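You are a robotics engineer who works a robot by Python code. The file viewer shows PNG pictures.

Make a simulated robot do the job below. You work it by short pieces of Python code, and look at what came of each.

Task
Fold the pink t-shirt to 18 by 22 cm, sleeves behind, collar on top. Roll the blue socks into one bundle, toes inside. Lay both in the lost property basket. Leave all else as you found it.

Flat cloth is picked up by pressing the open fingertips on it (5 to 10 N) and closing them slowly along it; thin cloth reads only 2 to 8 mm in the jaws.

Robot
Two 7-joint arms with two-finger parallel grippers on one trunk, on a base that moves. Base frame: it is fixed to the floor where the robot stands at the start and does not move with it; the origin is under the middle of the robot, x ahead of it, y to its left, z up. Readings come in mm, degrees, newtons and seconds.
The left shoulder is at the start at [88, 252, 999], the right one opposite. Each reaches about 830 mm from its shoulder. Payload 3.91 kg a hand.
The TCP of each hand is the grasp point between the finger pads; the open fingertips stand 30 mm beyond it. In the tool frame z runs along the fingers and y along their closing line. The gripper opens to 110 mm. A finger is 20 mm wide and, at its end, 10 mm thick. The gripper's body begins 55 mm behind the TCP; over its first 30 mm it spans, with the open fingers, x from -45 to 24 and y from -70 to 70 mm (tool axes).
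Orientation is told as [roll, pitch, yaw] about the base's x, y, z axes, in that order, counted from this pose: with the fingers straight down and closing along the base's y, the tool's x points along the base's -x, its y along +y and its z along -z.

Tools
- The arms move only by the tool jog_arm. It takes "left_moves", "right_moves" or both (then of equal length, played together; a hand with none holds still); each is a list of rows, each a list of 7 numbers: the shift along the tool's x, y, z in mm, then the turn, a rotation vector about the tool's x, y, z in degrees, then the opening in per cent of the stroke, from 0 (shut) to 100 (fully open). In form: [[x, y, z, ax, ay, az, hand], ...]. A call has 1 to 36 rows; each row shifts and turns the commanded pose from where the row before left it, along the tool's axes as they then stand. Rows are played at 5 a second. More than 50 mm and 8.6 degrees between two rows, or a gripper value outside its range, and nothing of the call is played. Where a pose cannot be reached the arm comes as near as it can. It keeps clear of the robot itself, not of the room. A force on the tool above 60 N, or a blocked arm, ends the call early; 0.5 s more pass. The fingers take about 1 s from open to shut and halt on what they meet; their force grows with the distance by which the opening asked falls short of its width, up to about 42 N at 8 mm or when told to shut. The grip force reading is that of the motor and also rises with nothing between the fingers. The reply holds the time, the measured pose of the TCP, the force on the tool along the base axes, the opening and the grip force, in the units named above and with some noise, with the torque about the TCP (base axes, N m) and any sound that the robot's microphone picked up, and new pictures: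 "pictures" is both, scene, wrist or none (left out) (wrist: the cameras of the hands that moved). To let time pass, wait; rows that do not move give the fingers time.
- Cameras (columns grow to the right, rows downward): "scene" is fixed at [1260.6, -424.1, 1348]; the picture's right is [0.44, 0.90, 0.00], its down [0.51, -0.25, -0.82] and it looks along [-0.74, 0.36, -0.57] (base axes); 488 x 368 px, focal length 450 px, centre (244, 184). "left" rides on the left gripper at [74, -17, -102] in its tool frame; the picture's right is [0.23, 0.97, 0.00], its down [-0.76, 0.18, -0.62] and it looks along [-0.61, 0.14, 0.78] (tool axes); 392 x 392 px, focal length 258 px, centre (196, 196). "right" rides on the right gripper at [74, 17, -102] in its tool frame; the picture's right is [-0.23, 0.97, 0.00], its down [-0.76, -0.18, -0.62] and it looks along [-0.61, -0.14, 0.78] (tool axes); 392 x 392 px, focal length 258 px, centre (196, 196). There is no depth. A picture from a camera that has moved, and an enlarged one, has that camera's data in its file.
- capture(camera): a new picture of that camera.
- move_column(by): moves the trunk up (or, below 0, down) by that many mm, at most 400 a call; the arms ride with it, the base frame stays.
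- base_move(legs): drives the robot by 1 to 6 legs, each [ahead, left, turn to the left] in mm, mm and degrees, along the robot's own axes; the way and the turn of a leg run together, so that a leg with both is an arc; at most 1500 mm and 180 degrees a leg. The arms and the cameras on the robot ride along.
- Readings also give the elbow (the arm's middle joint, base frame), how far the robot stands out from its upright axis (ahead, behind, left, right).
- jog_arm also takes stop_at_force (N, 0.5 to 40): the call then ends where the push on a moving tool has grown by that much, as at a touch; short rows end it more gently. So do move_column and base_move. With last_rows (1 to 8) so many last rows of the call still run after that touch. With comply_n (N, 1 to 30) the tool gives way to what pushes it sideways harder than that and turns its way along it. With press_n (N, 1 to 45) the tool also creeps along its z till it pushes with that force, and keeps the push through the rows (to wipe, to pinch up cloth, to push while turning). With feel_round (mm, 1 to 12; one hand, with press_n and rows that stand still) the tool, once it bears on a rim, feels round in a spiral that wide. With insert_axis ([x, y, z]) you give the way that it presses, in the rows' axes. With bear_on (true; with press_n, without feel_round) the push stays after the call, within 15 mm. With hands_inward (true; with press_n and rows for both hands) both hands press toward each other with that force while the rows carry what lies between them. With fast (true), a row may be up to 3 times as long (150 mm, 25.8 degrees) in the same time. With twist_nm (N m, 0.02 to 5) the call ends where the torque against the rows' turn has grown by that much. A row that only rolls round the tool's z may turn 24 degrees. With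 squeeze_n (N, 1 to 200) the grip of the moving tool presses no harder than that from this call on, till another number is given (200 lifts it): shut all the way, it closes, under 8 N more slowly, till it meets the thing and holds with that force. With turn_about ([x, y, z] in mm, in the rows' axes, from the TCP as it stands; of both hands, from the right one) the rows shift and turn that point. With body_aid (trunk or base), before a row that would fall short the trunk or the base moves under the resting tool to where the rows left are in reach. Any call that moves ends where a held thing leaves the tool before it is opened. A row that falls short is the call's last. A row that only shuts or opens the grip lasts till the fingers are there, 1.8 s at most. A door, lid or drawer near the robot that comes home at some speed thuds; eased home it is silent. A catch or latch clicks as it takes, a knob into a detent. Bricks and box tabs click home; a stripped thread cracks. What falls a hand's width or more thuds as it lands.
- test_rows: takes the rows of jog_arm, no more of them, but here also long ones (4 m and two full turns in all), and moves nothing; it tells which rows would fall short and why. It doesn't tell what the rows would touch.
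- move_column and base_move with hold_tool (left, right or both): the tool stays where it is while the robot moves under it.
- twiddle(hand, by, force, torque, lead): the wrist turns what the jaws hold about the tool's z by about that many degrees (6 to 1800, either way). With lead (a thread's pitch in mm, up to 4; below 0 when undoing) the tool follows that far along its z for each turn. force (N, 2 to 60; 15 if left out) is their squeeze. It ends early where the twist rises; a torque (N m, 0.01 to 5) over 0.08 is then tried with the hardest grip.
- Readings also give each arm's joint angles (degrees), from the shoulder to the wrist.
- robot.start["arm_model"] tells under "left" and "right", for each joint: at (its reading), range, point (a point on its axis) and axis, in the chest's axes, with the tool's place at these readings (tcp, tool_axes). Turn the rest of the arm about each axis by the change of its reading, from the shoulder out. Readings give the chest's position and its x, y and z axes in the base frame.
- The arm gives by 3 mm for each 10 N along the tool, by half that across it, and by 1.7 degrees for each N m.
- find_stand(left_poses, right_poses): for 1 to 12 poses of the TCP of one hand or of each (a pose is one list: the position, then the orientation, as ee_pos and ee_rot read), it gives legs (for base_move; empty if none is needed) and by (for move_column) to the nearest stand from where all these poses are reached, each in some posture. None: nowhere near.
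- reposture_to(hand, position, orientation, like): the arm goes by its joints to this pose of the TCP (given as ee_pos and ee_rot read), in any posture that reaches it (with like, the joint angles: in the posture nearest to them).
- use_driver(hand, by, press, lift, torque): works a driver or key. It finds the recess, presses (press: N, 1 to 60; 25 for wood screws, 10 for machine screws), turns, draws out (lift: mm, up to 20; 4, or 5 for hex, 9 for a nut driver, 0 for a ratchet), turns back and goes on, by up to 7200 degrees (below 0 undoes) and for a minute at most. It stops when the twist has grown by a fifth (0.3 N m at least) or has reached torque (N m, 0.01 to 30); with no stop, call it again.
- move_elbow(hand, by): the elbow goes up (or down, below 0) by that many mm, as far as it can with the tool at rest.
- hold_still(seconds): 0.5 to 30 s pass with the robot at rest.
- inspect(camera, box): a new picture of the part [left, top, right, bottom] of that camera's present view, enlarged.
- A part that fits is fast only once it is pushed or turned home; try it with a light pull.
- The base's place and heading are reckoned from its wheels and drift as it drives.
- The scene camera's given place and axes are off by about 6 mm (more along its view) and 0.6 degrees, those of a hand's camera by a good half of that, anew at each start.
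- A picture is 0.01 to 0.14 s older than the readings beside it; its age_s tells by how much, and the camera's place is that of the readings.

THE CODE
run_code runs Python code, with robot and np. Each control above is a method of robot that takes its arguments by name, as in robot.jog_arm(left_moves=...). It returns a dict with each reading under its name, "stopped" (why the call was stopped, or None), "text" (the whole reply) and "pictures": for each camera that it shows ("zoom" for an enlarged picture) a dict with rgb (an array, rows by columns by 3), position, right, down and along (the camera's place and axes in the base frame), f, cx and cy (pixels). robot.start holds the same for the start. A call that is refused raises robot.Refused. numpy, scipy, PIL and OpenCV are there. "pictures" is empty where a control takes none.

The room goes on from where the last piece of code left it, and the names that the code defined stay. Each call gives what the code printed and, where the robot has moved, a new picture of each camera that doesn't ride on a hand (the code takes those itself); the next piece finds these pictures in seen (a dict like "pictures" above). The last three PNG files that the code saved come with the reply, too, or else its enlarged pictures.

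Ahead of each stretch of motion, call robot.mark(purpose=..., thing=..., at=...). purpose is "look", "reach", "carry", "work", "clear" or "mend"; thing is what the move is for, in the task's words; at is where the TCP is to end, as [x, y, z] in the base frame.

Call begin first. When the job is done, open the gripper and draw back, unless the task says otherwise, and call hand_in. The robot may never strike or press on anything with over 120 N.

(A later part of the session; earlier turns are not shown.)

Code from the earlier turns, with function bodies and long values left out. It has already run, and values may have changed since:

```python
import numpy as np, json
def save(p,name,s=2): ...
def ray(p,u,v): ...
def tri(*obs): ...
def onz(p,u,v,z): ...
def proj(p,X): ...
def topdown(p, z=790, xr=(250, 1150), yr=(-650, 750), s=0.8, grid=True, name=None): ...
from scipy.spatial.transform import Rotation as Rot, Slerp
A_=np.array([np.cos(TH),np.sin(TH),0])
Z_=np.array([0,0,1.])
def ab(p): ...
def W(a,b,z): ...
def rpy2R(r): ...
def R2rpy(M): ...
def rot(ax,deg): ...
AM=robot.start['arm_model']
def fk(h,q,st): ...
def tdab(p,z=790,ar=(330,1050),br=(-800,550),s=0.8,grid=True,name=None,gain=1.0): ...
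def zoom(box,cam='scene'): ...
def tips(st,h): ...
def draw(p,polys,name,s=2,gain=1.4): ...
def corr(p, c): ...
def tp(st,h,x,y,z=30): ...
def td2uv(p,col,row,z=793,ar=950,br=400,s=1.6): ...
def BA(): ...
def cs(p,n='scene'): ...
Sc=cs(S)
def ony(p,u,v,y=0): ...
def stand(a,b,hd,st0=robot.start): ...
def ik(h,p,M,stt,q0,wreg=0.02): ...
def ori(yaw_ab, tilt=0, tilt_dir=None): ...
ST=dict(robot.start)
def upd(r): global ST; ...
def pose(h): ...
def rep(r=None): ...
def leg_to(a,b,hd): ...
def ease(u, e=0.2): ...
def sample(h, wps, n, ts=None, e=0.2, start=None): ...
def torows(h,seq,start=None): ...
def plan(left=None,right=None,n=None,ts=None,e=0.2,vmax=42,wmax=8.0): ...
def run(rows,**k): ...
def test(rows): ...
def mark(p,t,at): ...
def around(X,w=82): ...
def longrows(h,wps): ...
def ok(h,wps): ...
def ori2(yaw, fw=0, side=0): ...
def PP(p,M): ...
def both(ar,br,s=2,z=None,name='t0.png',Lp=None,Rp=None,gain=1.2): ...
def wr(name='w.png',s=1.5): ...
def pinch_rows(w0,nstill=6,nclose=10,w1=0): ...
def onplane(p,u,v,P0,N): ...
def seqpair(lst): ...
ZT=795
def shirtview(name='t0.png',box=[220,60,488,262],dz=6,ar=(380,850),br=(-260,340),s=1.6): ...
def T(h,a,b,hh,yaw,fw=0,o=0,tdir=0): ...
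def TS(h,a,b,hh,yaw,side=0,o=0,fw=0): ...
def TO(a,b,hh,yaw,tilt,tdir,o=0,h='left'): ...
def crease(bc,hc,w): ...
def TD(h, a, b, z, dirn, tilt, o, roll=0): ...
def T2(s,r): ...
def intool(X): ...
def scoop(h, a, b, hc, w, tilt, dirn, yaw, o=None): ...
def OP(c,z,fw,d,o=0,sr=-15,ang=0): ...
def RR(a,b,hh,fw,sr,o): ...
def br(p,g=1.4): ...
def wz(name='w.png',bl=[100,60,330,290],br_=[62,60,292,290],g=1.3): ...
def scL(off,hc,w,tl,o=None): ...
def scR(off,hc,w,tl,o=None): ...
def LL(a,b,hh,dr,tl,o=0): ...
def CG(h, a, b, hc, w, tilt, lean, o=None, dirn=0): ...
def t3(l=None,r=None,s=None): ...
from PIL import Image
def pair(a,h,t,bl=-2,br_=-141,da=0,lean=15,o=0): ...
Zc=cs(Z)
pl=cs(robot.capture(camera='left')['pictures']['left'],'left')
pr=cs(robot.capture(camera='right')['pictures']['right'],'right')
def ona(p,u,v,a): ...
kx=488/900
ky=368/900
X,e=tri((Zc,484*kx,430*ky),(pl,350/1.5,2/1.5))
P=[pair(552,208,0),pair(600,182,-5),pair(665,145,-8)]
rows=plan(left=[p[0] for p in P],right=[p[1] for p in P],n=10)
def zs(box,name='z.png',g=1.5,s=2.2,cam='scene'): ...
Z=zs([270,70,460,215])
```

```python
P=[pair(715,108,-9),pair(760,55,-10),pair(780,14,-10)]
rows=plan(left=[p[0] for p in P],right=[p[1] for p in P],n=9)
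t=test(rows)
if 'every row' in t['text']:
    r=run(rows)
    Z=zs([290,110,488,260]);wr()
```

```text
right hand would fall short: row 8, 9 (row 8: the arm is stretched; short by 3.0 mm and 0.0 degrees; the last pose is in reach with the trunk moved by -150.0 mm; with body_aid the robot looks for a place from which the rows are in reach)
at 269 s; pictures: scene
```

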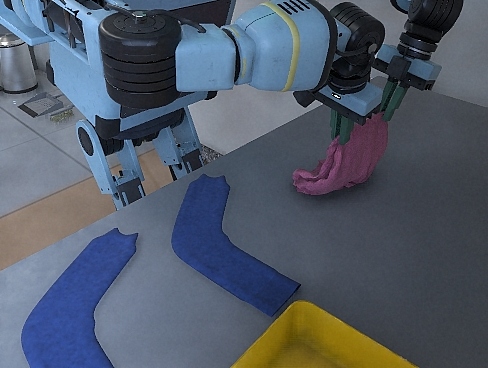

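```python
P=[pair(715,108,-9),pair(758,55,-9),pair(778,14,-7)]
rows=plan(left=[p[0] for p in P],right=[p[1] for p in P],n=9)
t=test(rows)
if 'every row' in t['text']:
    r=run(rows)
    Z=zs([290,110,488,260]);wr()
```

```text
every row is in reach
left ab [785.7   5.6 843.4] rpy [ -7.5 -15.  -88.1] w 7.7 gf 12.9 F [ 0.2 -0.8  3.4] elb [ 540.  159. 1135.] q [  98.   25. -104.   54.  111.  -69.  -68.]
right ab [ 784.7 -149.   841. ] rpy [  7.4 -14.9  88.1] w 8.3 gf 8.1 F [0.5 0.  3.7] elb [ 562. -365. 1103.] q [ 91. -11. -88.  25.  94. -72. -54.]
base [ 207. -222.] 20.6 t 271.0 chest [ 231. -223. 1210.]
at 273 s; pictures: scene, z.png, w.png
```

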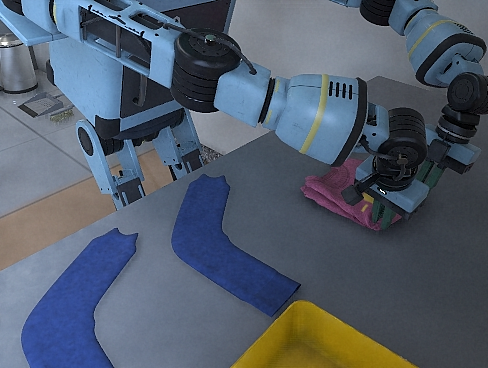

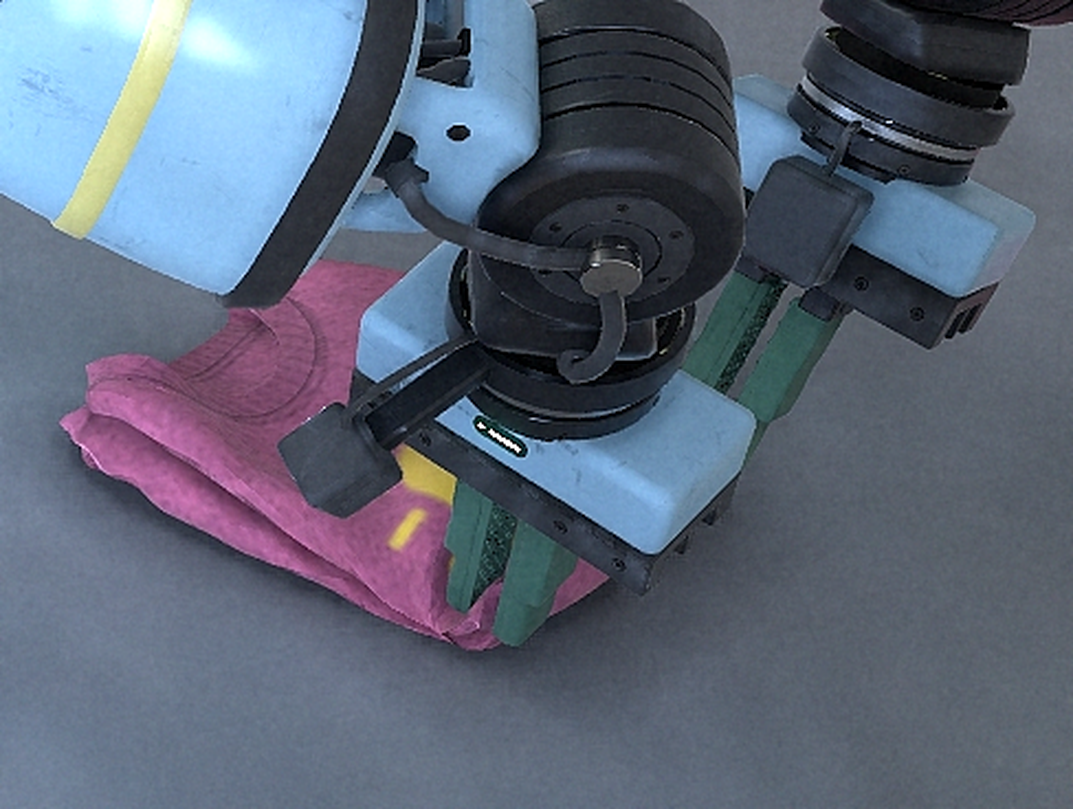

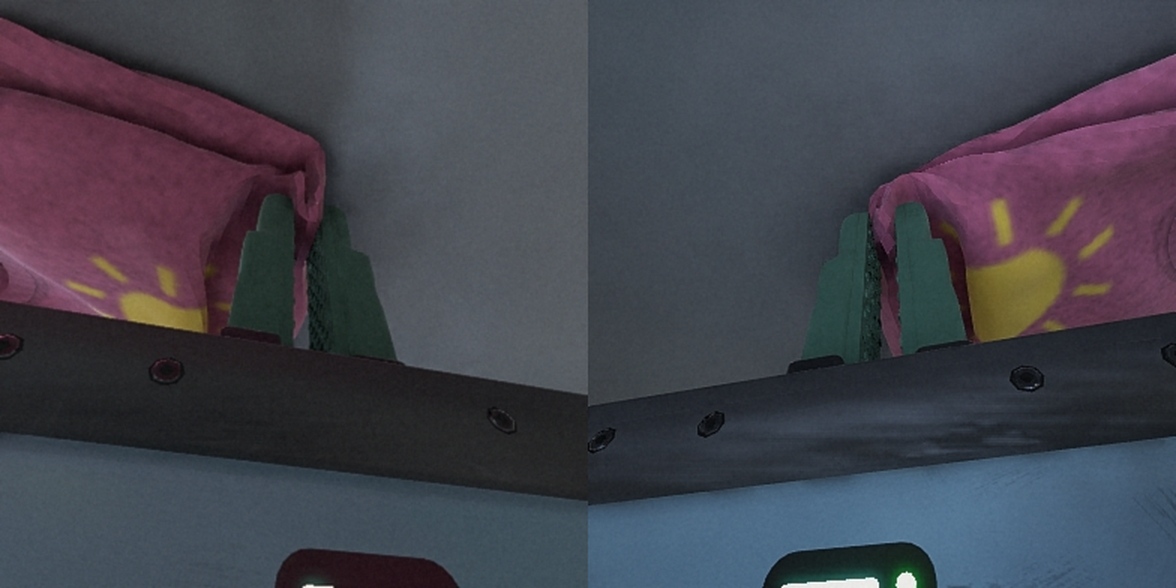

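```python
def pw(a,h,t,w,bl=-2,br_=-141,lean=15):
    return CG('left',a,bl,h,w,t,lean),CG('right',a,br_,h,w,t,lean)
P=[pw(778,15,-4,16),pw(778,15,0,28),pw(779,15,3,36),pw(786,17,6,36),pw(794,22,9,36),pw(798,34,11,36),pw(794,56,12,38),pw(778,84,12,42),pw(752,108,12,46),pw(722,126,11,50),pw(698,136,10,50),pw(686,140,10,50)]
rows={'left_moves':torows('left',[p[0] for p in P]),'right_moves':torows('right',[p[1] for p in P])}
t=test(rows)
if 'every row' in t['text']:
    mark('clear','pink t-shirt',P[-1][0][0])
    r=run(rows)
    Z=zs([290,110,488,260]);wr()
    both((520,860),((-230,90),(-230,90)),s=2.2,z=ZT+15)
```

```text
every row is in reach
left ab [704.9   6.  971.3] rpy [ 10.6 -14.5 -93. ] w 50.2 gf 0.0 F [-0.1 -0.1 -0.4] elb [ 467.  274. 1223.] q [ 116.   49. -108.  105.   92.  -59.  -40.]
right ab [ 705.3 -147.9  968.2] rpy [-10.7 -14.5  92.6] w 49.6 gf 0.2 F [ 0.4 -0.4 -0.1] elb [ 595. -494. 1178.] q [105.  11. -94.  89.  78. -69.  -8.]
base [ 207. -222.] 20.6 t 280.6 chest [ 232. -223. 1210.]
at 281 s; pictures: scene, z.png, w.png, t0.png
```

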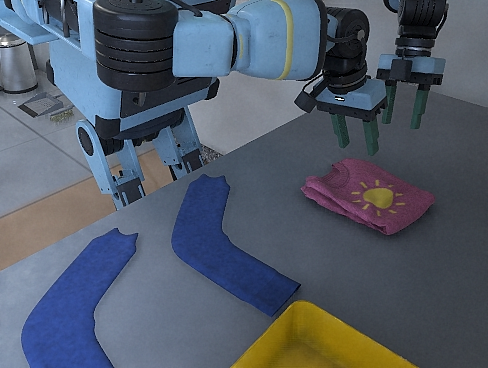

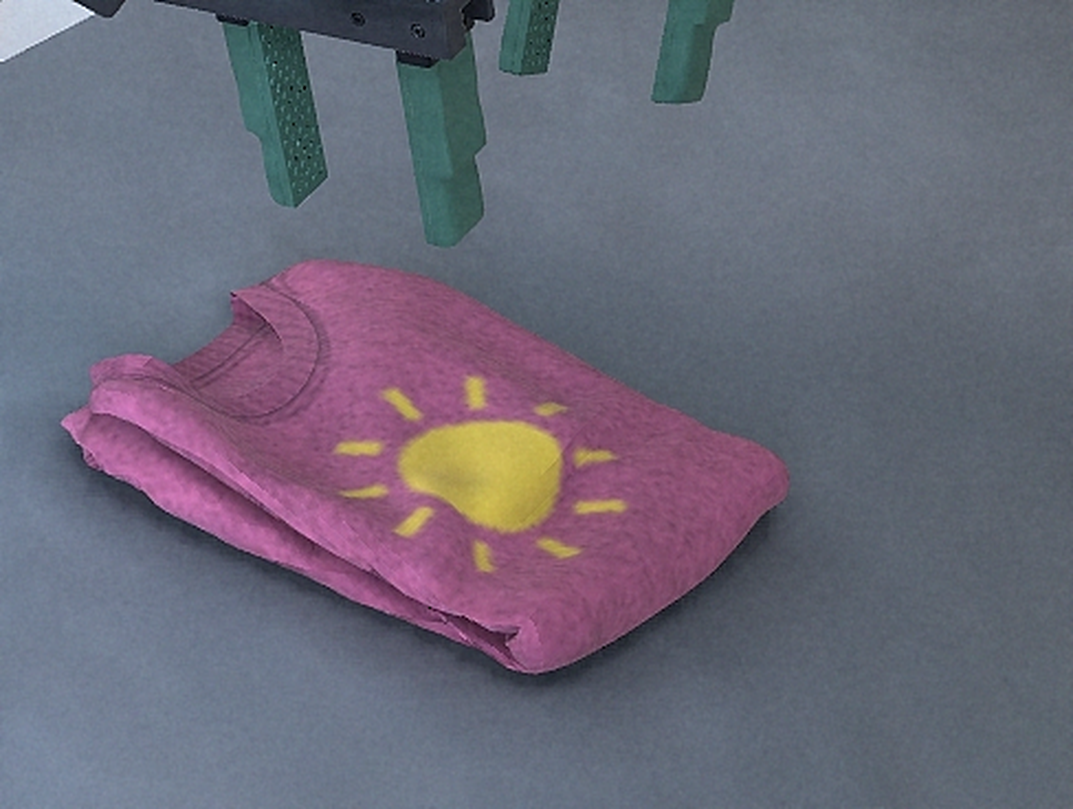

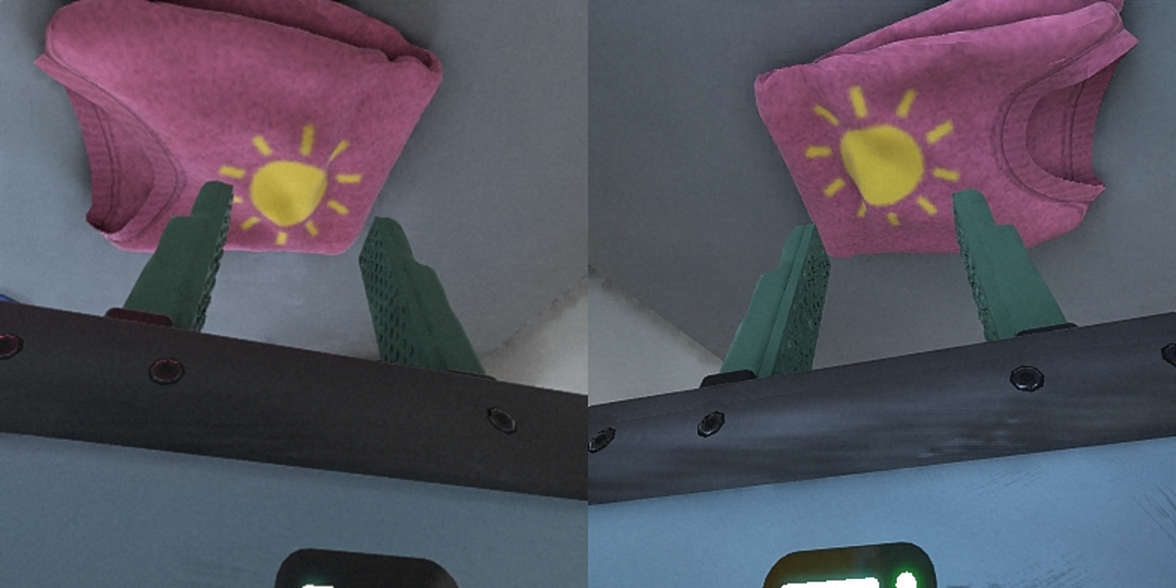

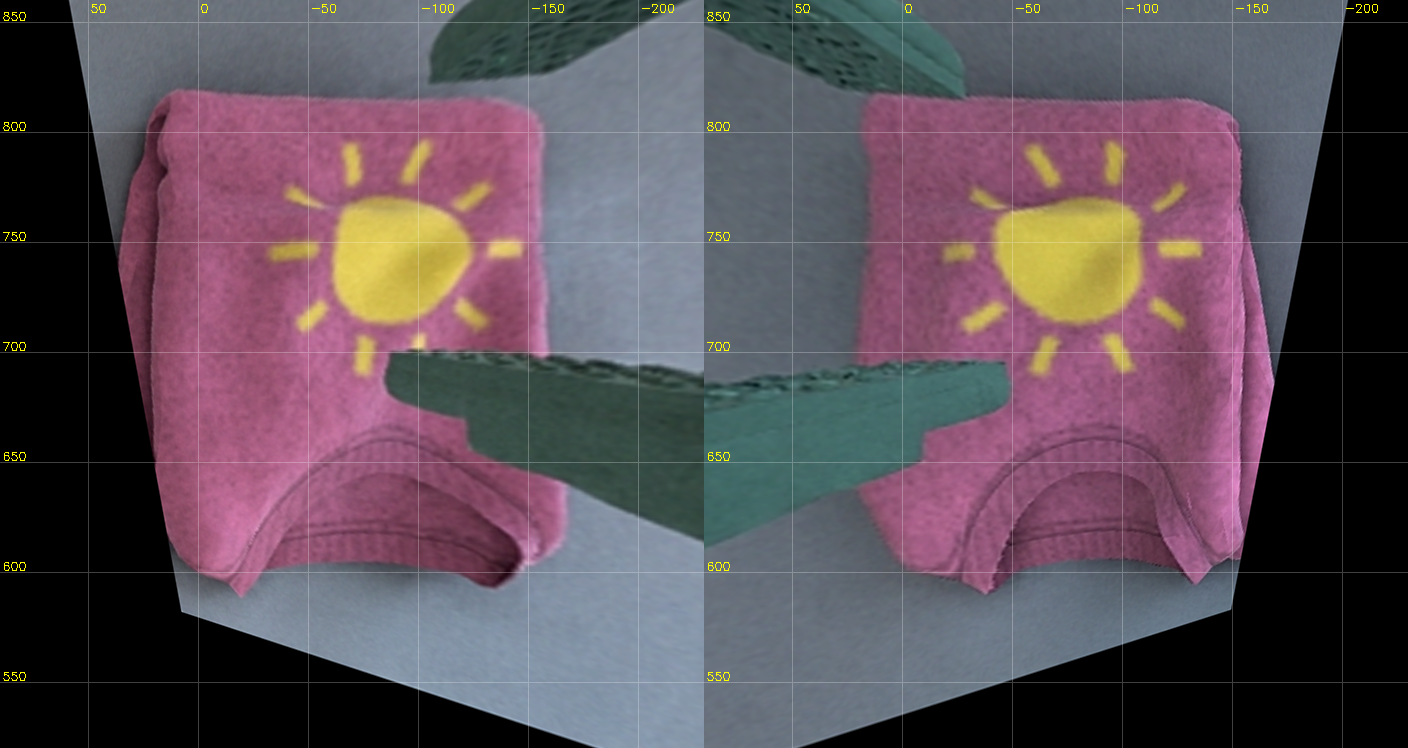

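```python
Z=zoom([290,130,450,250]);Zc=cs(Z)
a1=tdab(Zc,z=ZT+5,ar=(540,880),br=(-230,110),s=2.2,gain=1.5)
a2=tdab(Zc,z=ZT+22,ar=(540,880),br=(-230,110),s=2.2,gain=1.5)
Image.fromarray(np.hstack([a1,a2])).save('t0.png')
Lz=zs([0,0,330,200],'l.png',1.3,2.5,'left');Rz=zs([62,0,392,200],'r.png',1.3,2.5,'right')
```

```text
at 281 s; pictures: t0.png, l.png, r.png
```

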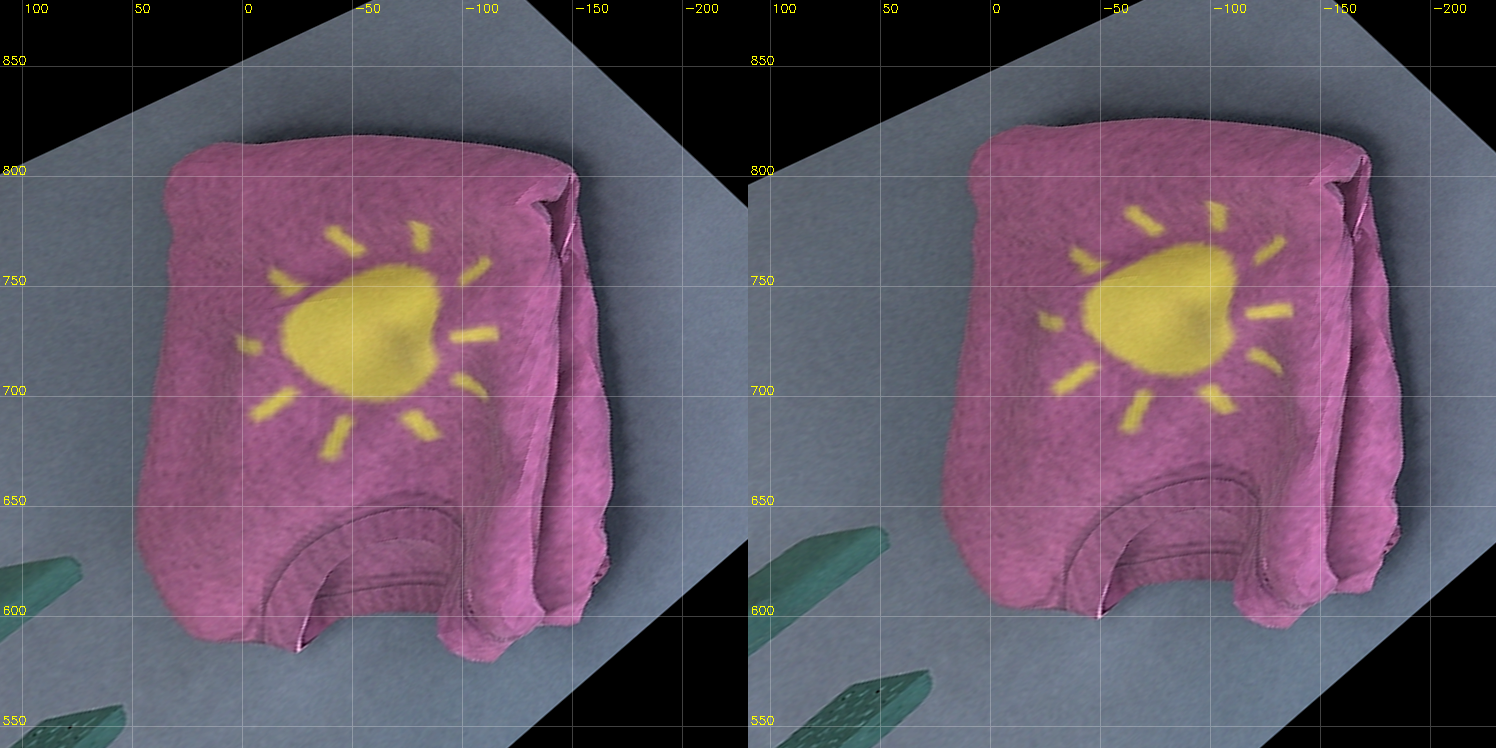

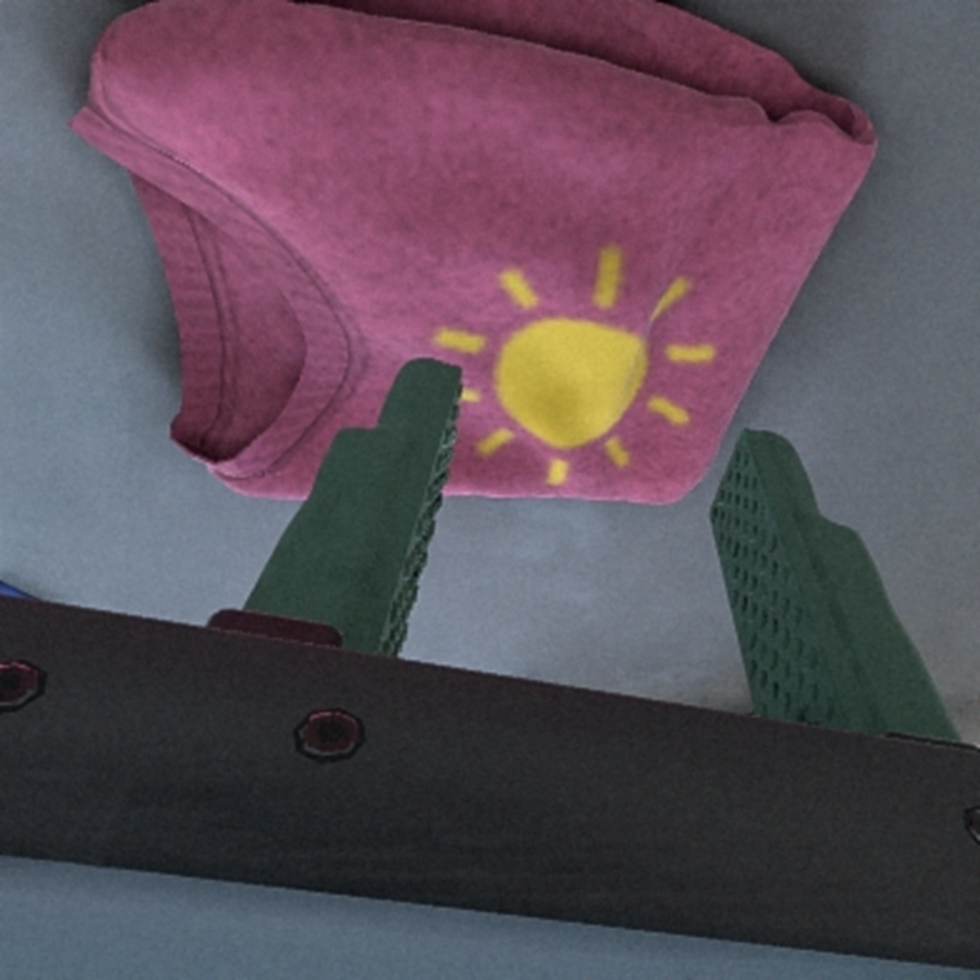

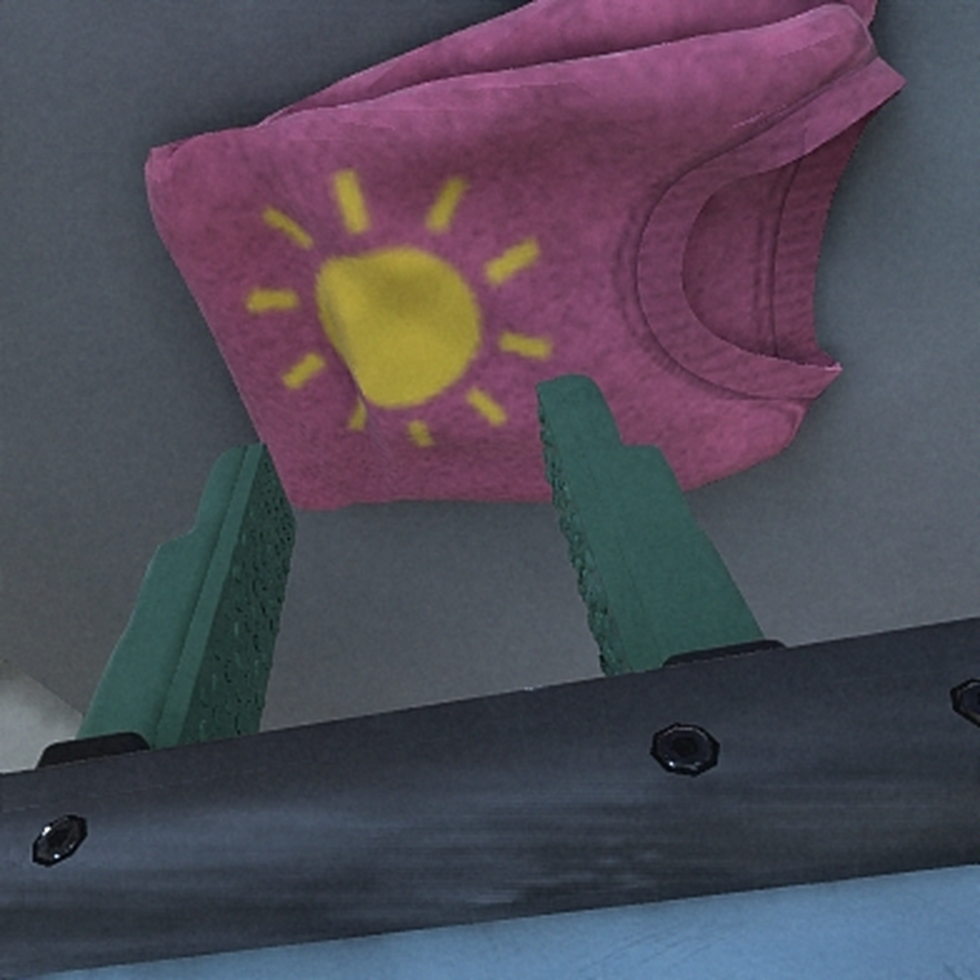

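```python
am=robot.start['arm_model']
for h in ('left','right'):
    print(h)
    m=am[h]
    if isinstance(m,dict):
        for k,v in m.items():
            if isinstance(v,list) and v and isinstance(v[0],dict):
                for j in v: print('  ',j)
            else: print('  ',k,v)
    else: print(m)
Z=zs([0,160,330,368],'z.png',1.5,2.5)
tdab(cs(Z),z=ZT+3,ar=(370,900),br=(-800,-180),s=1.6,gain=1.5,name='t0.png')
Z2=zs([170,160,250,220],'z2.png',1.6,2)
```

```text
left
   at [150.27, 55.25, -97.62, 110.83, 107.76, -96.87, 55.7]
   range [[-66.0, 170.0], [-23.0, 147.0], [-147.0, 147.0], [2.0, 144.0], [-164.0, 164.0], [-115.0, 115.0], [-172.0, 172.0]]
   point [[20.0, 182.0, 0.0], [20.0, 252.0, 0.0], [48.2, 334.0, 49.4], [129.7, 508.5, 184.0], [180.9, 444.9, 246.3], [261.2, 273.5, 334.8], [293.2, 273.4, 290.0]]
   axis [[0.0, -1.0, 0.0], [-0.8684, 0.0, 0.4959], [-0.2827, -0.8216, -0.495], [0.8067, 0.0756, -0.5861], [-0.3845, 0.8203, -0.4235], [-0.6734, -0.563, -0.4791], [-0.5808, 0.0021, 0.814]]
   slides [False, False, False, False, False, False, False]
   tcp [371.6, 273.1, 180.1]
   tool_axes [[-0.814, 0.0007, -0.5808], [0.0018, 1.0, -0.0013], [0.5808, -0.0021, -0.814]]
right
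   at [155.18, 45.71, -86.87, 114.25, 119.47, -103.14, 72.52]
   range [[-66.0, 170.0], [-23.0, 147.0], [-147.0, 147.0], [2.0, 144.0], [-164.0, 164.0], [-115.0, 115.0], [-172.0, 172.0]]
   point [[20.0, -182.0, 0.0], [20.0, -252.0, 0.0], [49.3, -323.5, 63.3], [125.1, -469.3, 231.1], [146.8, -388.9, 291.3], [169.3, -194.7, 364.9], [201.2, -194.9, 320.1]]
   axis [[0.0, -1.0, 0.0], [0.9076, 0.0, -0.4197], [0.2931, -0.7158, 0.6338], [-0.9227, -0.0382, 0.3836], [0.1079, 0.9297, 0.3521], [0.7762, -0.3001, 0.5545], [0.5804, -0.0035, -0.8143]]
   slides [False, False, False, False, False, False, False]
   tcp [279.6, -195.4, 210.1]
   tool_axes [[-0.8143, -0.0002, -0.5804], [0.0019, 1.0, -0.003], [0.5804, -0.0035, -0.8143]]
at 281 s; pictures: z.png, t0.png, z2.png
```

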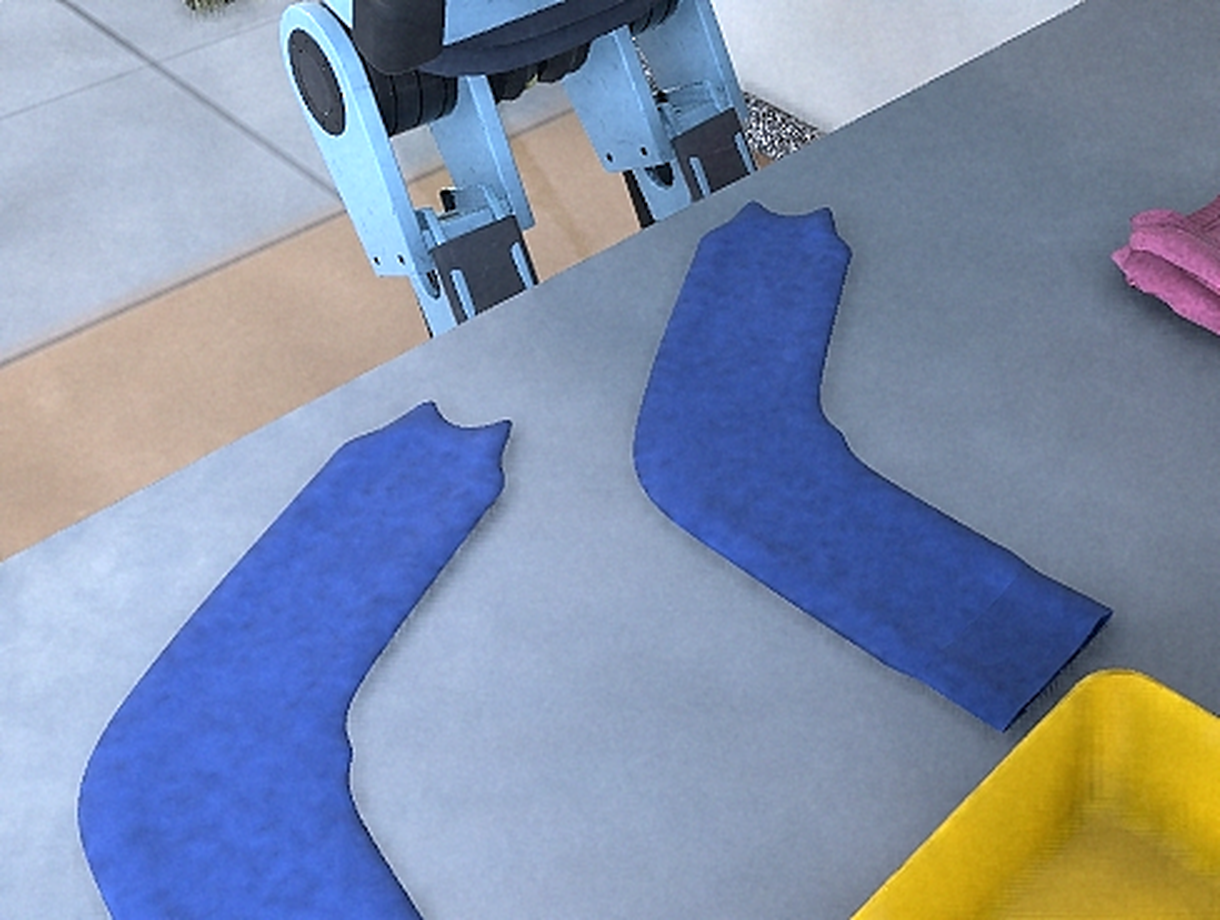

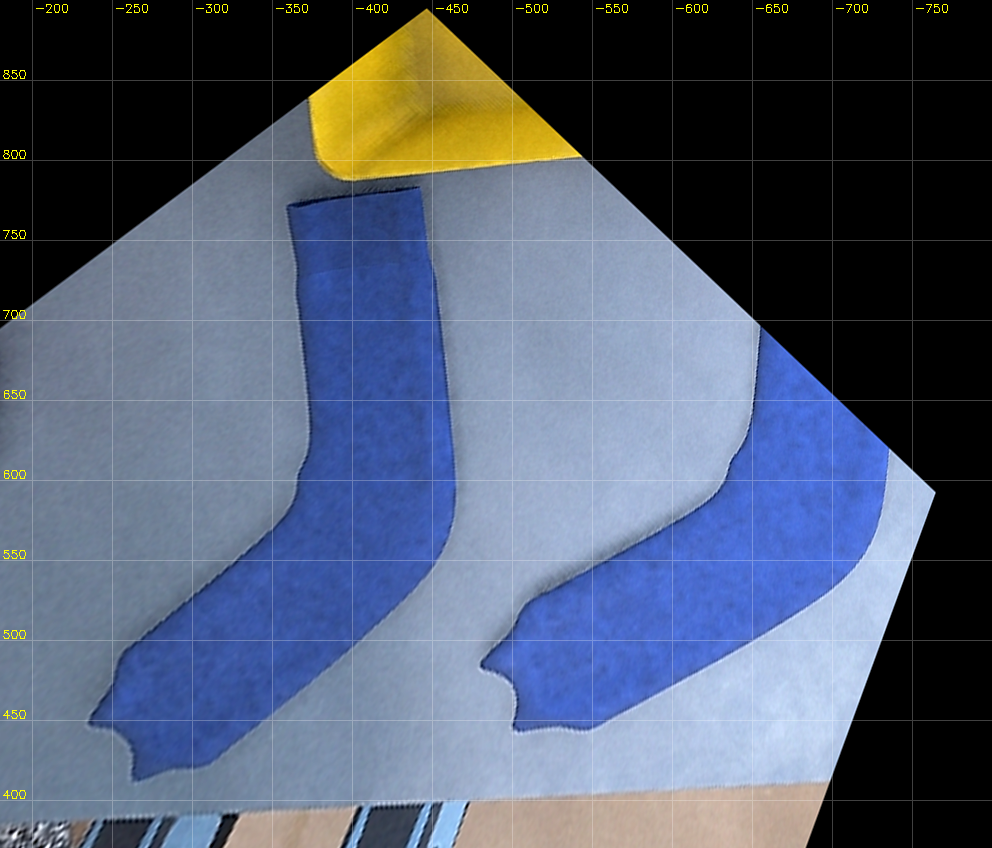

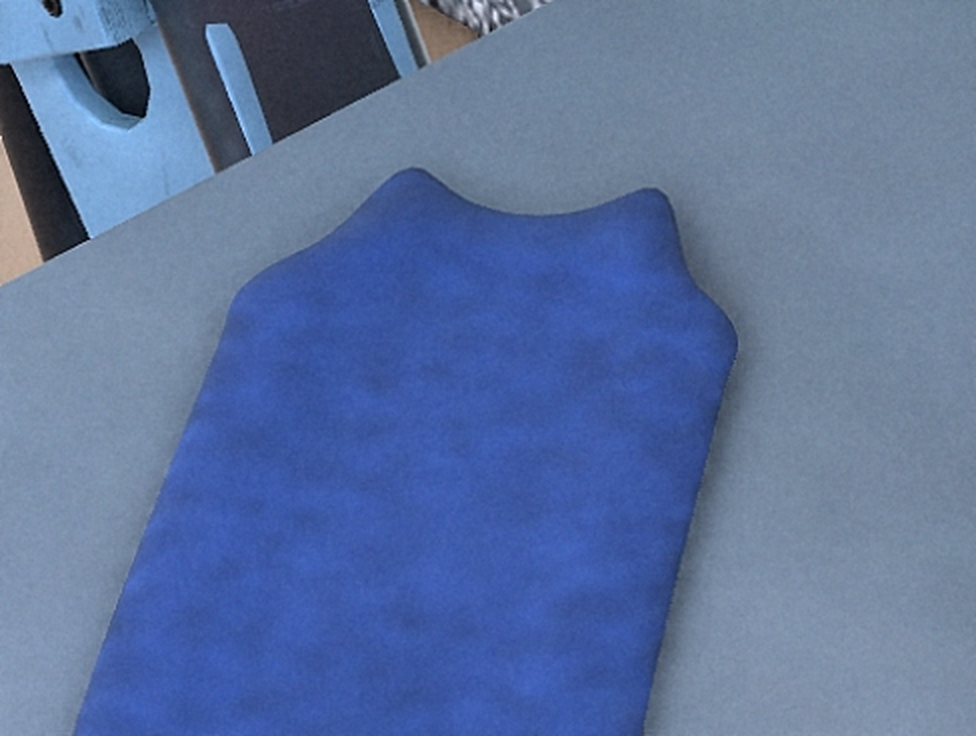

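```python
for h in ('left','right'):
    p,M,pts=fk(h,ST[h+'_joint angles'],ST);pp,MM=pose(h)
    print(h,(p-pp).round(1),np.degrees(Rot.from_matrix(M@MM.T).as_rotvec()).round(2),ST[h+'_joint angles'])
    print([ab(x).round().tolist() for x in pts])
from scipy.optimize import least_squares
def standn(a,b,hd): return stand(a,b,hd,ST)
def keyq(stt,hd,el,z,q0=np.array([20,50,0,90.]),atgt=None):
    # straight wrist: forearm heading hd (table frame), elevation el, tcp height z
    d=rot([0,0,1],hd)@A_*np.cos(np.radians(el))+Z_*np.sin(np.radians(el))
    lo,hi=np.array(AM['right']['range']).T
    def res(x):
        p,M,_=fk('right',np.r_[x,0,0,0],stt)
        return np.r_[(M[:,2]-d)*500,p[2]-z,(0 if atgt is None else (ab(p)[0]-atgt)),(x-q0)*0.01]
    s=least_squares(res,q0,bounds=(lo[:4]+4,hi[:4]-4))
    return s.x,np.linalg.norm(s.fun[:5])
S2=standn(207,-430,20.6)
for hd,el,z,at in [(45,0,1020,600),(45,0,1080,600),(45,0,1080,560),(45,-10,1020,600),(45,-10,1080,600),(45,25,1200,600),(45,25,1150,600),(30,0,1060,600),(60,0,1060,600)]:
    x,e=keyq(S2,hd,el,z,atgt=at)
    p,M,pts=fk('right',np.r_[x,160,0,168],S2)
    print(hd,el,z,'q',x.round(),'e',round(e,1),'tcp',ab(p).round(),'elb',ab(pts[3]).round(),'x',ab(M[:,0]).round(2),'y',ab(M[:,1]).round(2),'px',proj(Sc,p).round())
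```

```text
left [0.3 0.4 0.1] [ 0.06 -0.09  0.07] [116.1, 49.4, -108.0, 105.3, 92.3, -58.7, -39.5]
[[243.0, -41.0, 1203.0], [240.0, 29.0, 1203.0], [301.0, 108.0, 1211.0], [467.0, 274.0, 1223.0], [549.0, 216.0, 1201.0], [672.0, 55.0, 1152.0], [682.0, 41.0, 1100.0]]
right [ 0.2 -0.2 -0. ] [-0.    0.01 -0.04] [105.2, 11.0, -94.3, 89.1, 78.1, -68.8, -8.4]
[[259.0, -404.0, 1203.0], [262.0, -474.0, 1203.0], [360.0, -489.0, 1196.0], [594.0, -494.0, 1178.0], [639.0, -402.0, 1167.0], [672.0, -196.0, 1149.0], [682.0, -182.0, 1097.0]]
45 0 1020 q [ -6.  61.  -5. 138.] e 0.0 tcp [ 600. -637. 1020.] elb [ 233. -973. 1040.] x [ 0.7  -0.7  -0.17] y [-0.12  0.12 -0.99] px [ 59. 196.]
45 0 1080 q [-12.  69.  10. 140.] e 13.7 tcp [ 613. -663. 1075.] elb [ 243. -996. 1089.] x [ 0.71 -0.71  0.06] y [ 0.04 -0.04 -1.  ] px [ 30. 170.]
45 0 1080 q [-10.  66.   5. 140.] e 50.5 tcp [ 606. -654. 1059.] elb [ 238. -990. 1074.] x [ 0.71 -0.7  -0.02] y [-0.01  0.01 -1.  ] px [ 39. 176.]
45 -10 1020 q [-25.  74.  16. 138.] e 0.0 tcp [ 600. -679. 1020.] elb [  237. -1005.  1121.] x [ 0.71 -0.7   0.03] y [-0.1  -0.14 -0.98] px [ 23. 211.]
45 -10 1080 q [-50.  80.  49. 140.] e 14.1 tcp [ 613. -690. 1075.] elb [  248. -1015.  1171.] x [ 0.72 -0.66  0.23] y [ 0.05 -0.29 -0.96] px [  5. 179.]
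45 25 1200 q [ 16.  52.  -1. 140.] e 33.6 tcp [ 633. -638. 1196.] elb [ 294. -944.  998.] x [ 0.7  -0.72  0.04] y [ 0.33  0.27 -0.9 ] px [33. 59.]
45 25 1150 q [ 15.  41. -13. 140.] e 20.3 tcp [ 618. -584. 1141.] elb [ 281. -897.  947.] x [ 0.77 -0.6  -0.22] y [ 0.12  0.47 -0.88] px [88. 94.]
30 0 1060 q [-32.  57.  30. 140.] e 1.3 tcp [ 601. -747. 1060.] elb [ 158. -973. 1076.] x [ 0.5  -0.87 -0.01] y [-0.    0.01 -1.  ] px [-53. 209.]
60 0 1060 q [ 32.  69. -38. 138.] e 0.0 tcp [ 600. -566. 1060.] elb [ 329. -984. 1076.] x [ 0.87 -0.5   0.01] y [ 0.01 -0.01 -1.  ] px [106. 148.]
at 281 s; pictures: none, as the robot has not moved
```

```python
def dirv(hd): return np.array([np.cos(np.radians(hd)),np.sin(np.radians(hd))])
toeA=np.array([430,-249.]);hA=-50;toeB=np.array([464,-491.]);hB=-60
cufA=np.array([778,-402.]);lA=4;cufB=np.array([780,-698.]);lB=-6
for bb in (-400,-440):
    S2=standn(207,bb,20.6);print('base',bb)
    for nm,h,xy,yaw,hh in [('toeA','left',toeA+55*dirv(hA),hA-90,0),('toeB','left',toeB+55*dirv(hB),hB-90,0),('toeB up','left',toeB+55*dirv(hB)+[0,-80],hB-90,120),('handover','left',[620,-590],-35-90,245),
                           ('cufA','right',cufA-33*dirv(lA),90+lA,0),('cufB','right',cufB-33*dirv(lB),90+lB,0)]:
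        p,M,_=TO(*xy,hh,yaw,0,0,h=h)
        q,e,er,pts=ik(h,p,M,S2,np.array(ST[h+'_joint angles']))
        print(' ',nm,np.round(xy),q.round(),round(e,1),round(er,1),'elb',ab(pts[3]).round())
    for hd,el,z,at in [(55,0,1020,620),(55,-10,1020,620),(55,15,1100,640),(55,25,1150,640),(65,25,1150,620),(65,0,1020,620)]:
        x,e=keyq(S2,hd,el,z,atgt=at)
        p,M,pts=fk('right',np.r_[x,160,0,168],S2)
        print('  key',hd,el,z,'q',x.round(),'e',round(e,1),'tcp',ab(p).round(),'elb',ab(pts[3]).round(),'x',ab(M[:,0]).round(2),'px',proj(Sc,p).round())
```

```text
base -400
  toeA [ 465. -291.] [ 100.   25. -122.  131.   60.  -70.  -29.] 0.0 0.0 elb [ 541.  -17. 1141.]
  toeB [ 492. -539.] [ 100.  -18. -116.   89.   81.  -67.  -42.] 0.0 0.0 elb [ 549. -261. 1143.]
  toeB up [ 492. -619.] [ 94. -21. -90.  85.  75. -90. -47.] 15.7 4.3 elb [ 536. -283. 1124.]
  handover [ 620 -590] [119. -21. -90.  63. 100. -90. -44.] 4.3 1.2 elb [ 542. -283. 1254.]
  cufA [ 745. -404.] [  94.    7. -101.   64.   82.  -73.  -31.] 0.0 0.0 elb [ 584. -650. 1113.]
  cufB [ 747. -695.] [  96.   46. -102.   82.   83.  -67.  -42.] 0.0 0.0 elb [ 517. -860. 1139.]
  key 55 0 1020 q [ 25.  63. -34. 133.] e 0.0 tcp [ 620. -545. 1020.] elb [ 316. -938. 1039.] x [ 0.81 -0.57 -0.11] px [134. 174.]
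  key 55 -10 1020 q [ 32.  78. -40. 134.] e 0.0 tcp [ 620. -587. 1020.] elb [ 319. -971. 1120.] x [ 0.82 -0.56  0.07] px [104. 187.]
  key 55 15 1100 q [ 31.  51. -31. 133.] e 0.0 tcp [ 640. -513. 1100.] elb [ 343. -897.  989.] x [ 0.83 -0.54 -0.12] px [158. 116.]
  key 55 25 1150 q [ 33.  42. -29. 133.] e 0.0 tcp [ 640. -495. 1150.] elb [ 358. -858.  958.] x [ 0.85 -0.51 -0.15] px [166.  73.]
  key 65 25 1150 q [ 44.  37. -43. 130.] e 0.0 tcp [ 620. -422. 1150.] elb [ 406. -828.  958.] x [ 0.92 -0.35 -0.15] px [203.  55.]
  key 65 0 1020 q [ 49.  58. -59. 129.] e 0.0 tcp [ 620. -474. 1020.] elb [ 388. -914. 1038.] x [ 0.9  -0.42 -0.08] px [178. 156.]
base -440
  toeA [ 465. -291.] [ 101.   33. -123.  134.   57.  -69.  -34.] 0.0 0.0 elb [ 520.  -15. 1146.]
  toeB [ 492. -539.] [ 101.  -11. -116.   97.   78.  -67.  -40.] 0.0 0.0 elb [ 560. -266. 1146.]
  toeB up [ 492. -619.] [ 111.  -21. -102.   88.   92.  -77.  -44.] 0.0 0.0 elb [ 547. -322. 1206.]
  handover [ 620 -590] [125. -15. -97.  71. 108. -85. -43.] 0.0 0.0 elb [ 548. -290. 1284.]
  cufA [ 745. -404.] [  94.   -0. -100.   57.   82.  -73.  -32.] 0.0 0.0 elb [ 580. -648. 1109.]
  cufB [ 747. -695.] [  96.   42. -103.   83.   82.  -68.  -37.] 0.0 0.0 elb [ 531. -880. 1136.]
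  key 55 0 1020 q [ 25.  63. -34. 133.] e 0.0 tcp [ 620. -585. 1020.] elb [ 316. -978. 1039.] x [ 0.81 -0.57 -0.11] px [106. 186.]
  key 55 -10 1020 q [ 32.  78. -40. 134.] e 0.0 tcp [ 620. -627. 1020.] elb [  319. -1011.  1120.] x [ 0.82 -0.56  0.07] px [ 74. 200.]
  key 55 15 1100 q [ 31.  51. -31. 133.] e 0.0 tcp [ 640. -553. 1100.] elb [ 343. -937.  989.] x [ 0.83 -0.54 -0.12] px [129. 126.]
  key 55 25 1150 q [ 33.  42. -29. 133.] e 0.0 tcp [ 640. -535. 1150.] elb [ 358. -898.  958.] x [ 0.85 -0.51 -0.15] px [137.  81.]
  key 65 25 1150 q [ 44.  37. -43. 130.] e 0.0 tcp [ 620. -462. 1150.] elb [ 406. -868.  958.] x [ 0.92 -0.35 -0.15] px [178.  62.]
  key 65 0 1020 q [ 49.  58. -59. 129.] e 0.0 tcp [ 620. -514. 1020.] elb [ 388. -954. 1038.] x [ 0.9  -0.42 -0.08] px [154. 166.]
at 281 s; pictures: none, as the robot has not moved
```

```python
leg=leg_to(207,-455,20.6);print(leg)
mark('reach','blue socks',W(705,-381,968))
r=upd(robot.base_move(legs=[leg]));rep(r)
wr()
both((380,880),((-620,-180),(-620,-180)),s=1.6,z=ZT+3)
```

```text
[-10.188306307469286, -233.0829592166557, 0.0]
left ab [ 705.9 -229.6  970.9] rpy [ 10.5 -14.5 -93.2] w 50.2 gf 0.1 F [-0.2 -0.2 -0.1] elb [ 469.   39. 1223.] q [ 116.   49. -108.  105.   92.  -59.  -40.]
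right ab [ 705.5 -383.9  968.2] rpy [-10.6 -14.5  92.3] w 49.6 gf 0.0 F [ 0.3 -0.5  0. ] elb [ 593. -729. 1178.] q [105.  11. -94.  89.  78. -69.  -8.]
base [ 208. -457.] 20.3 t 283.1 chest [ 232. -457. 1210.]
at 283 s; pictures: scene, w.png, t0.png
```

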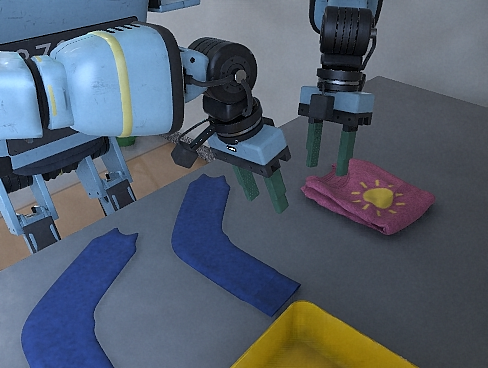

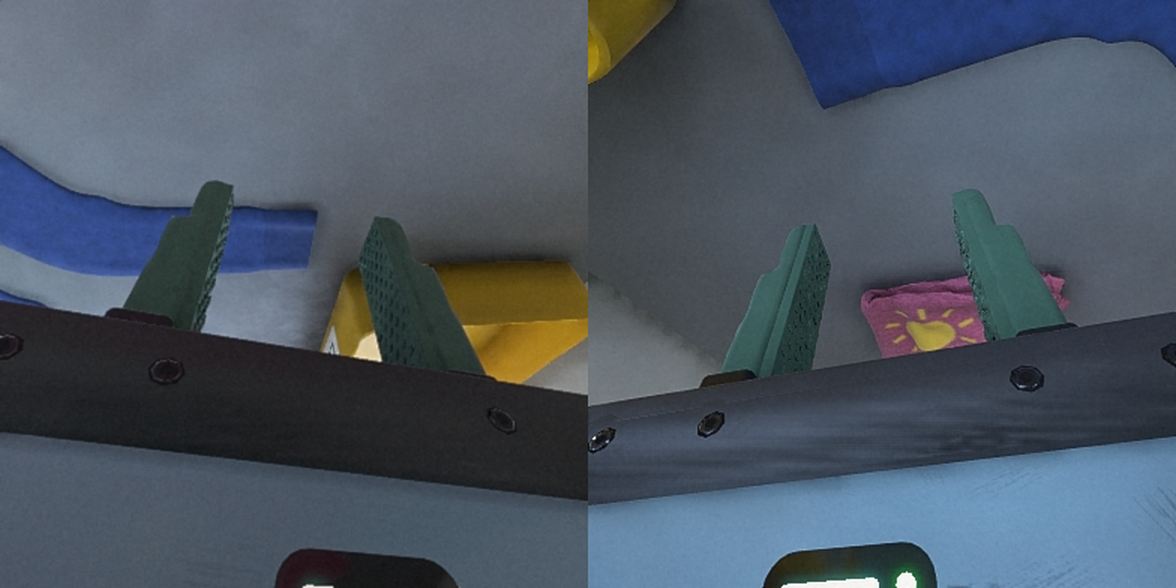

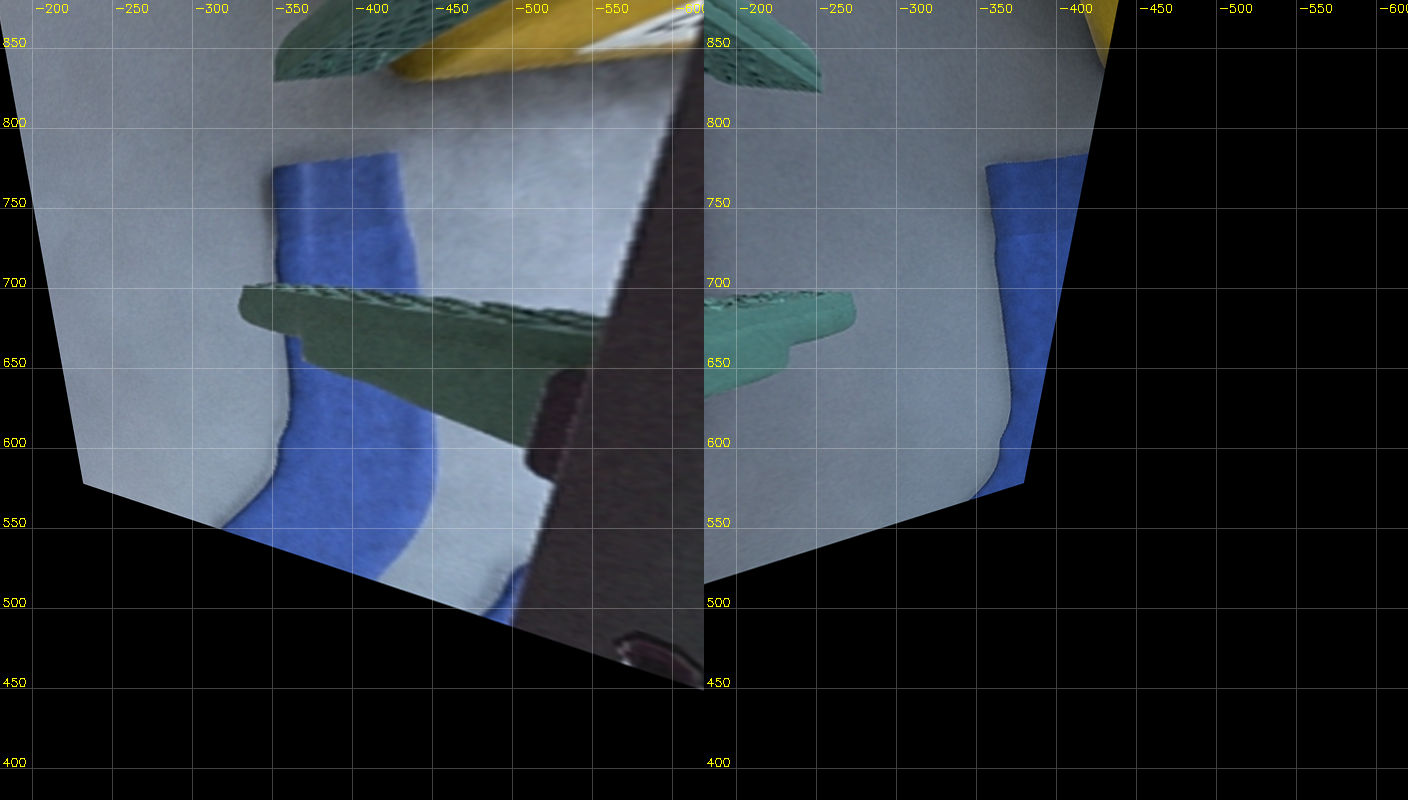

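```python
off=np.array([4,5.])
pT=toeA+off+55*dirv(hA); pC=np.array([741,-398.])
L=[TO(590,-250,110,-115,4,0,50),TO(*pT,45,hA-90,0,0,50)]
R=[TO(722,-388,100,93,4,0,50,h='right'),TO(*pC,45,90+lA,0,0,50,h='right')]
rows=plan(left=L,right=R)
t=test(rows);print(len(rows['left_moves']))
if 'every row' in t['text']:
    mark('reach','blue socks',TO(*pT,0,hA-90,0,0,50)[0])
    r=run(rows);wr()
    Lp=robot.capture(camera='left')['pictures']['left'];Rp=robot.capture(camera='right')['pictures']['right']
    a1=tdab(cs(Lp,'left'),z=ZT+3,ar=(360,660),br=(-520,-200),s=2.2,gain=1.2);a2=tdab(cs(Rp,'right'),z=ZT+3,ar=(600,900),br=(-520,-200),s=2.2,gain=1.2)
    Image.fromarray(np.hstack([a1,a2])).save('t0.png')
print(pT)
```

```text
every row is in reach
10
left ab [ 469.6 -285.6  874.9] rpy [-1.0e-01  1.0e-01 -1.4e+02] w 50.2 gf 0.0 F [-0.3  0.1 -0.2] elb [ 507.   -4. 1184.] q [ 108.   39. -122.  139.   64.  -70.  -37.]
right ab [ 740.5 -397.2  871.9] rpy [-0.1 -0.1 93.8] w 49.6 gf 0.1 F [ 0.4 -0.1  0.3] elb [ 582. -653. 1133.] q [ 98.  -2. -98.  58.  84. -77. -30.]
base [ 208. -457.] 20.3 t 285.6 chest [ 231. -456. 1210.]
[ 469.35331853 -286.13244437]
at 286 s; pictures: scene, w.png, t0.png
```

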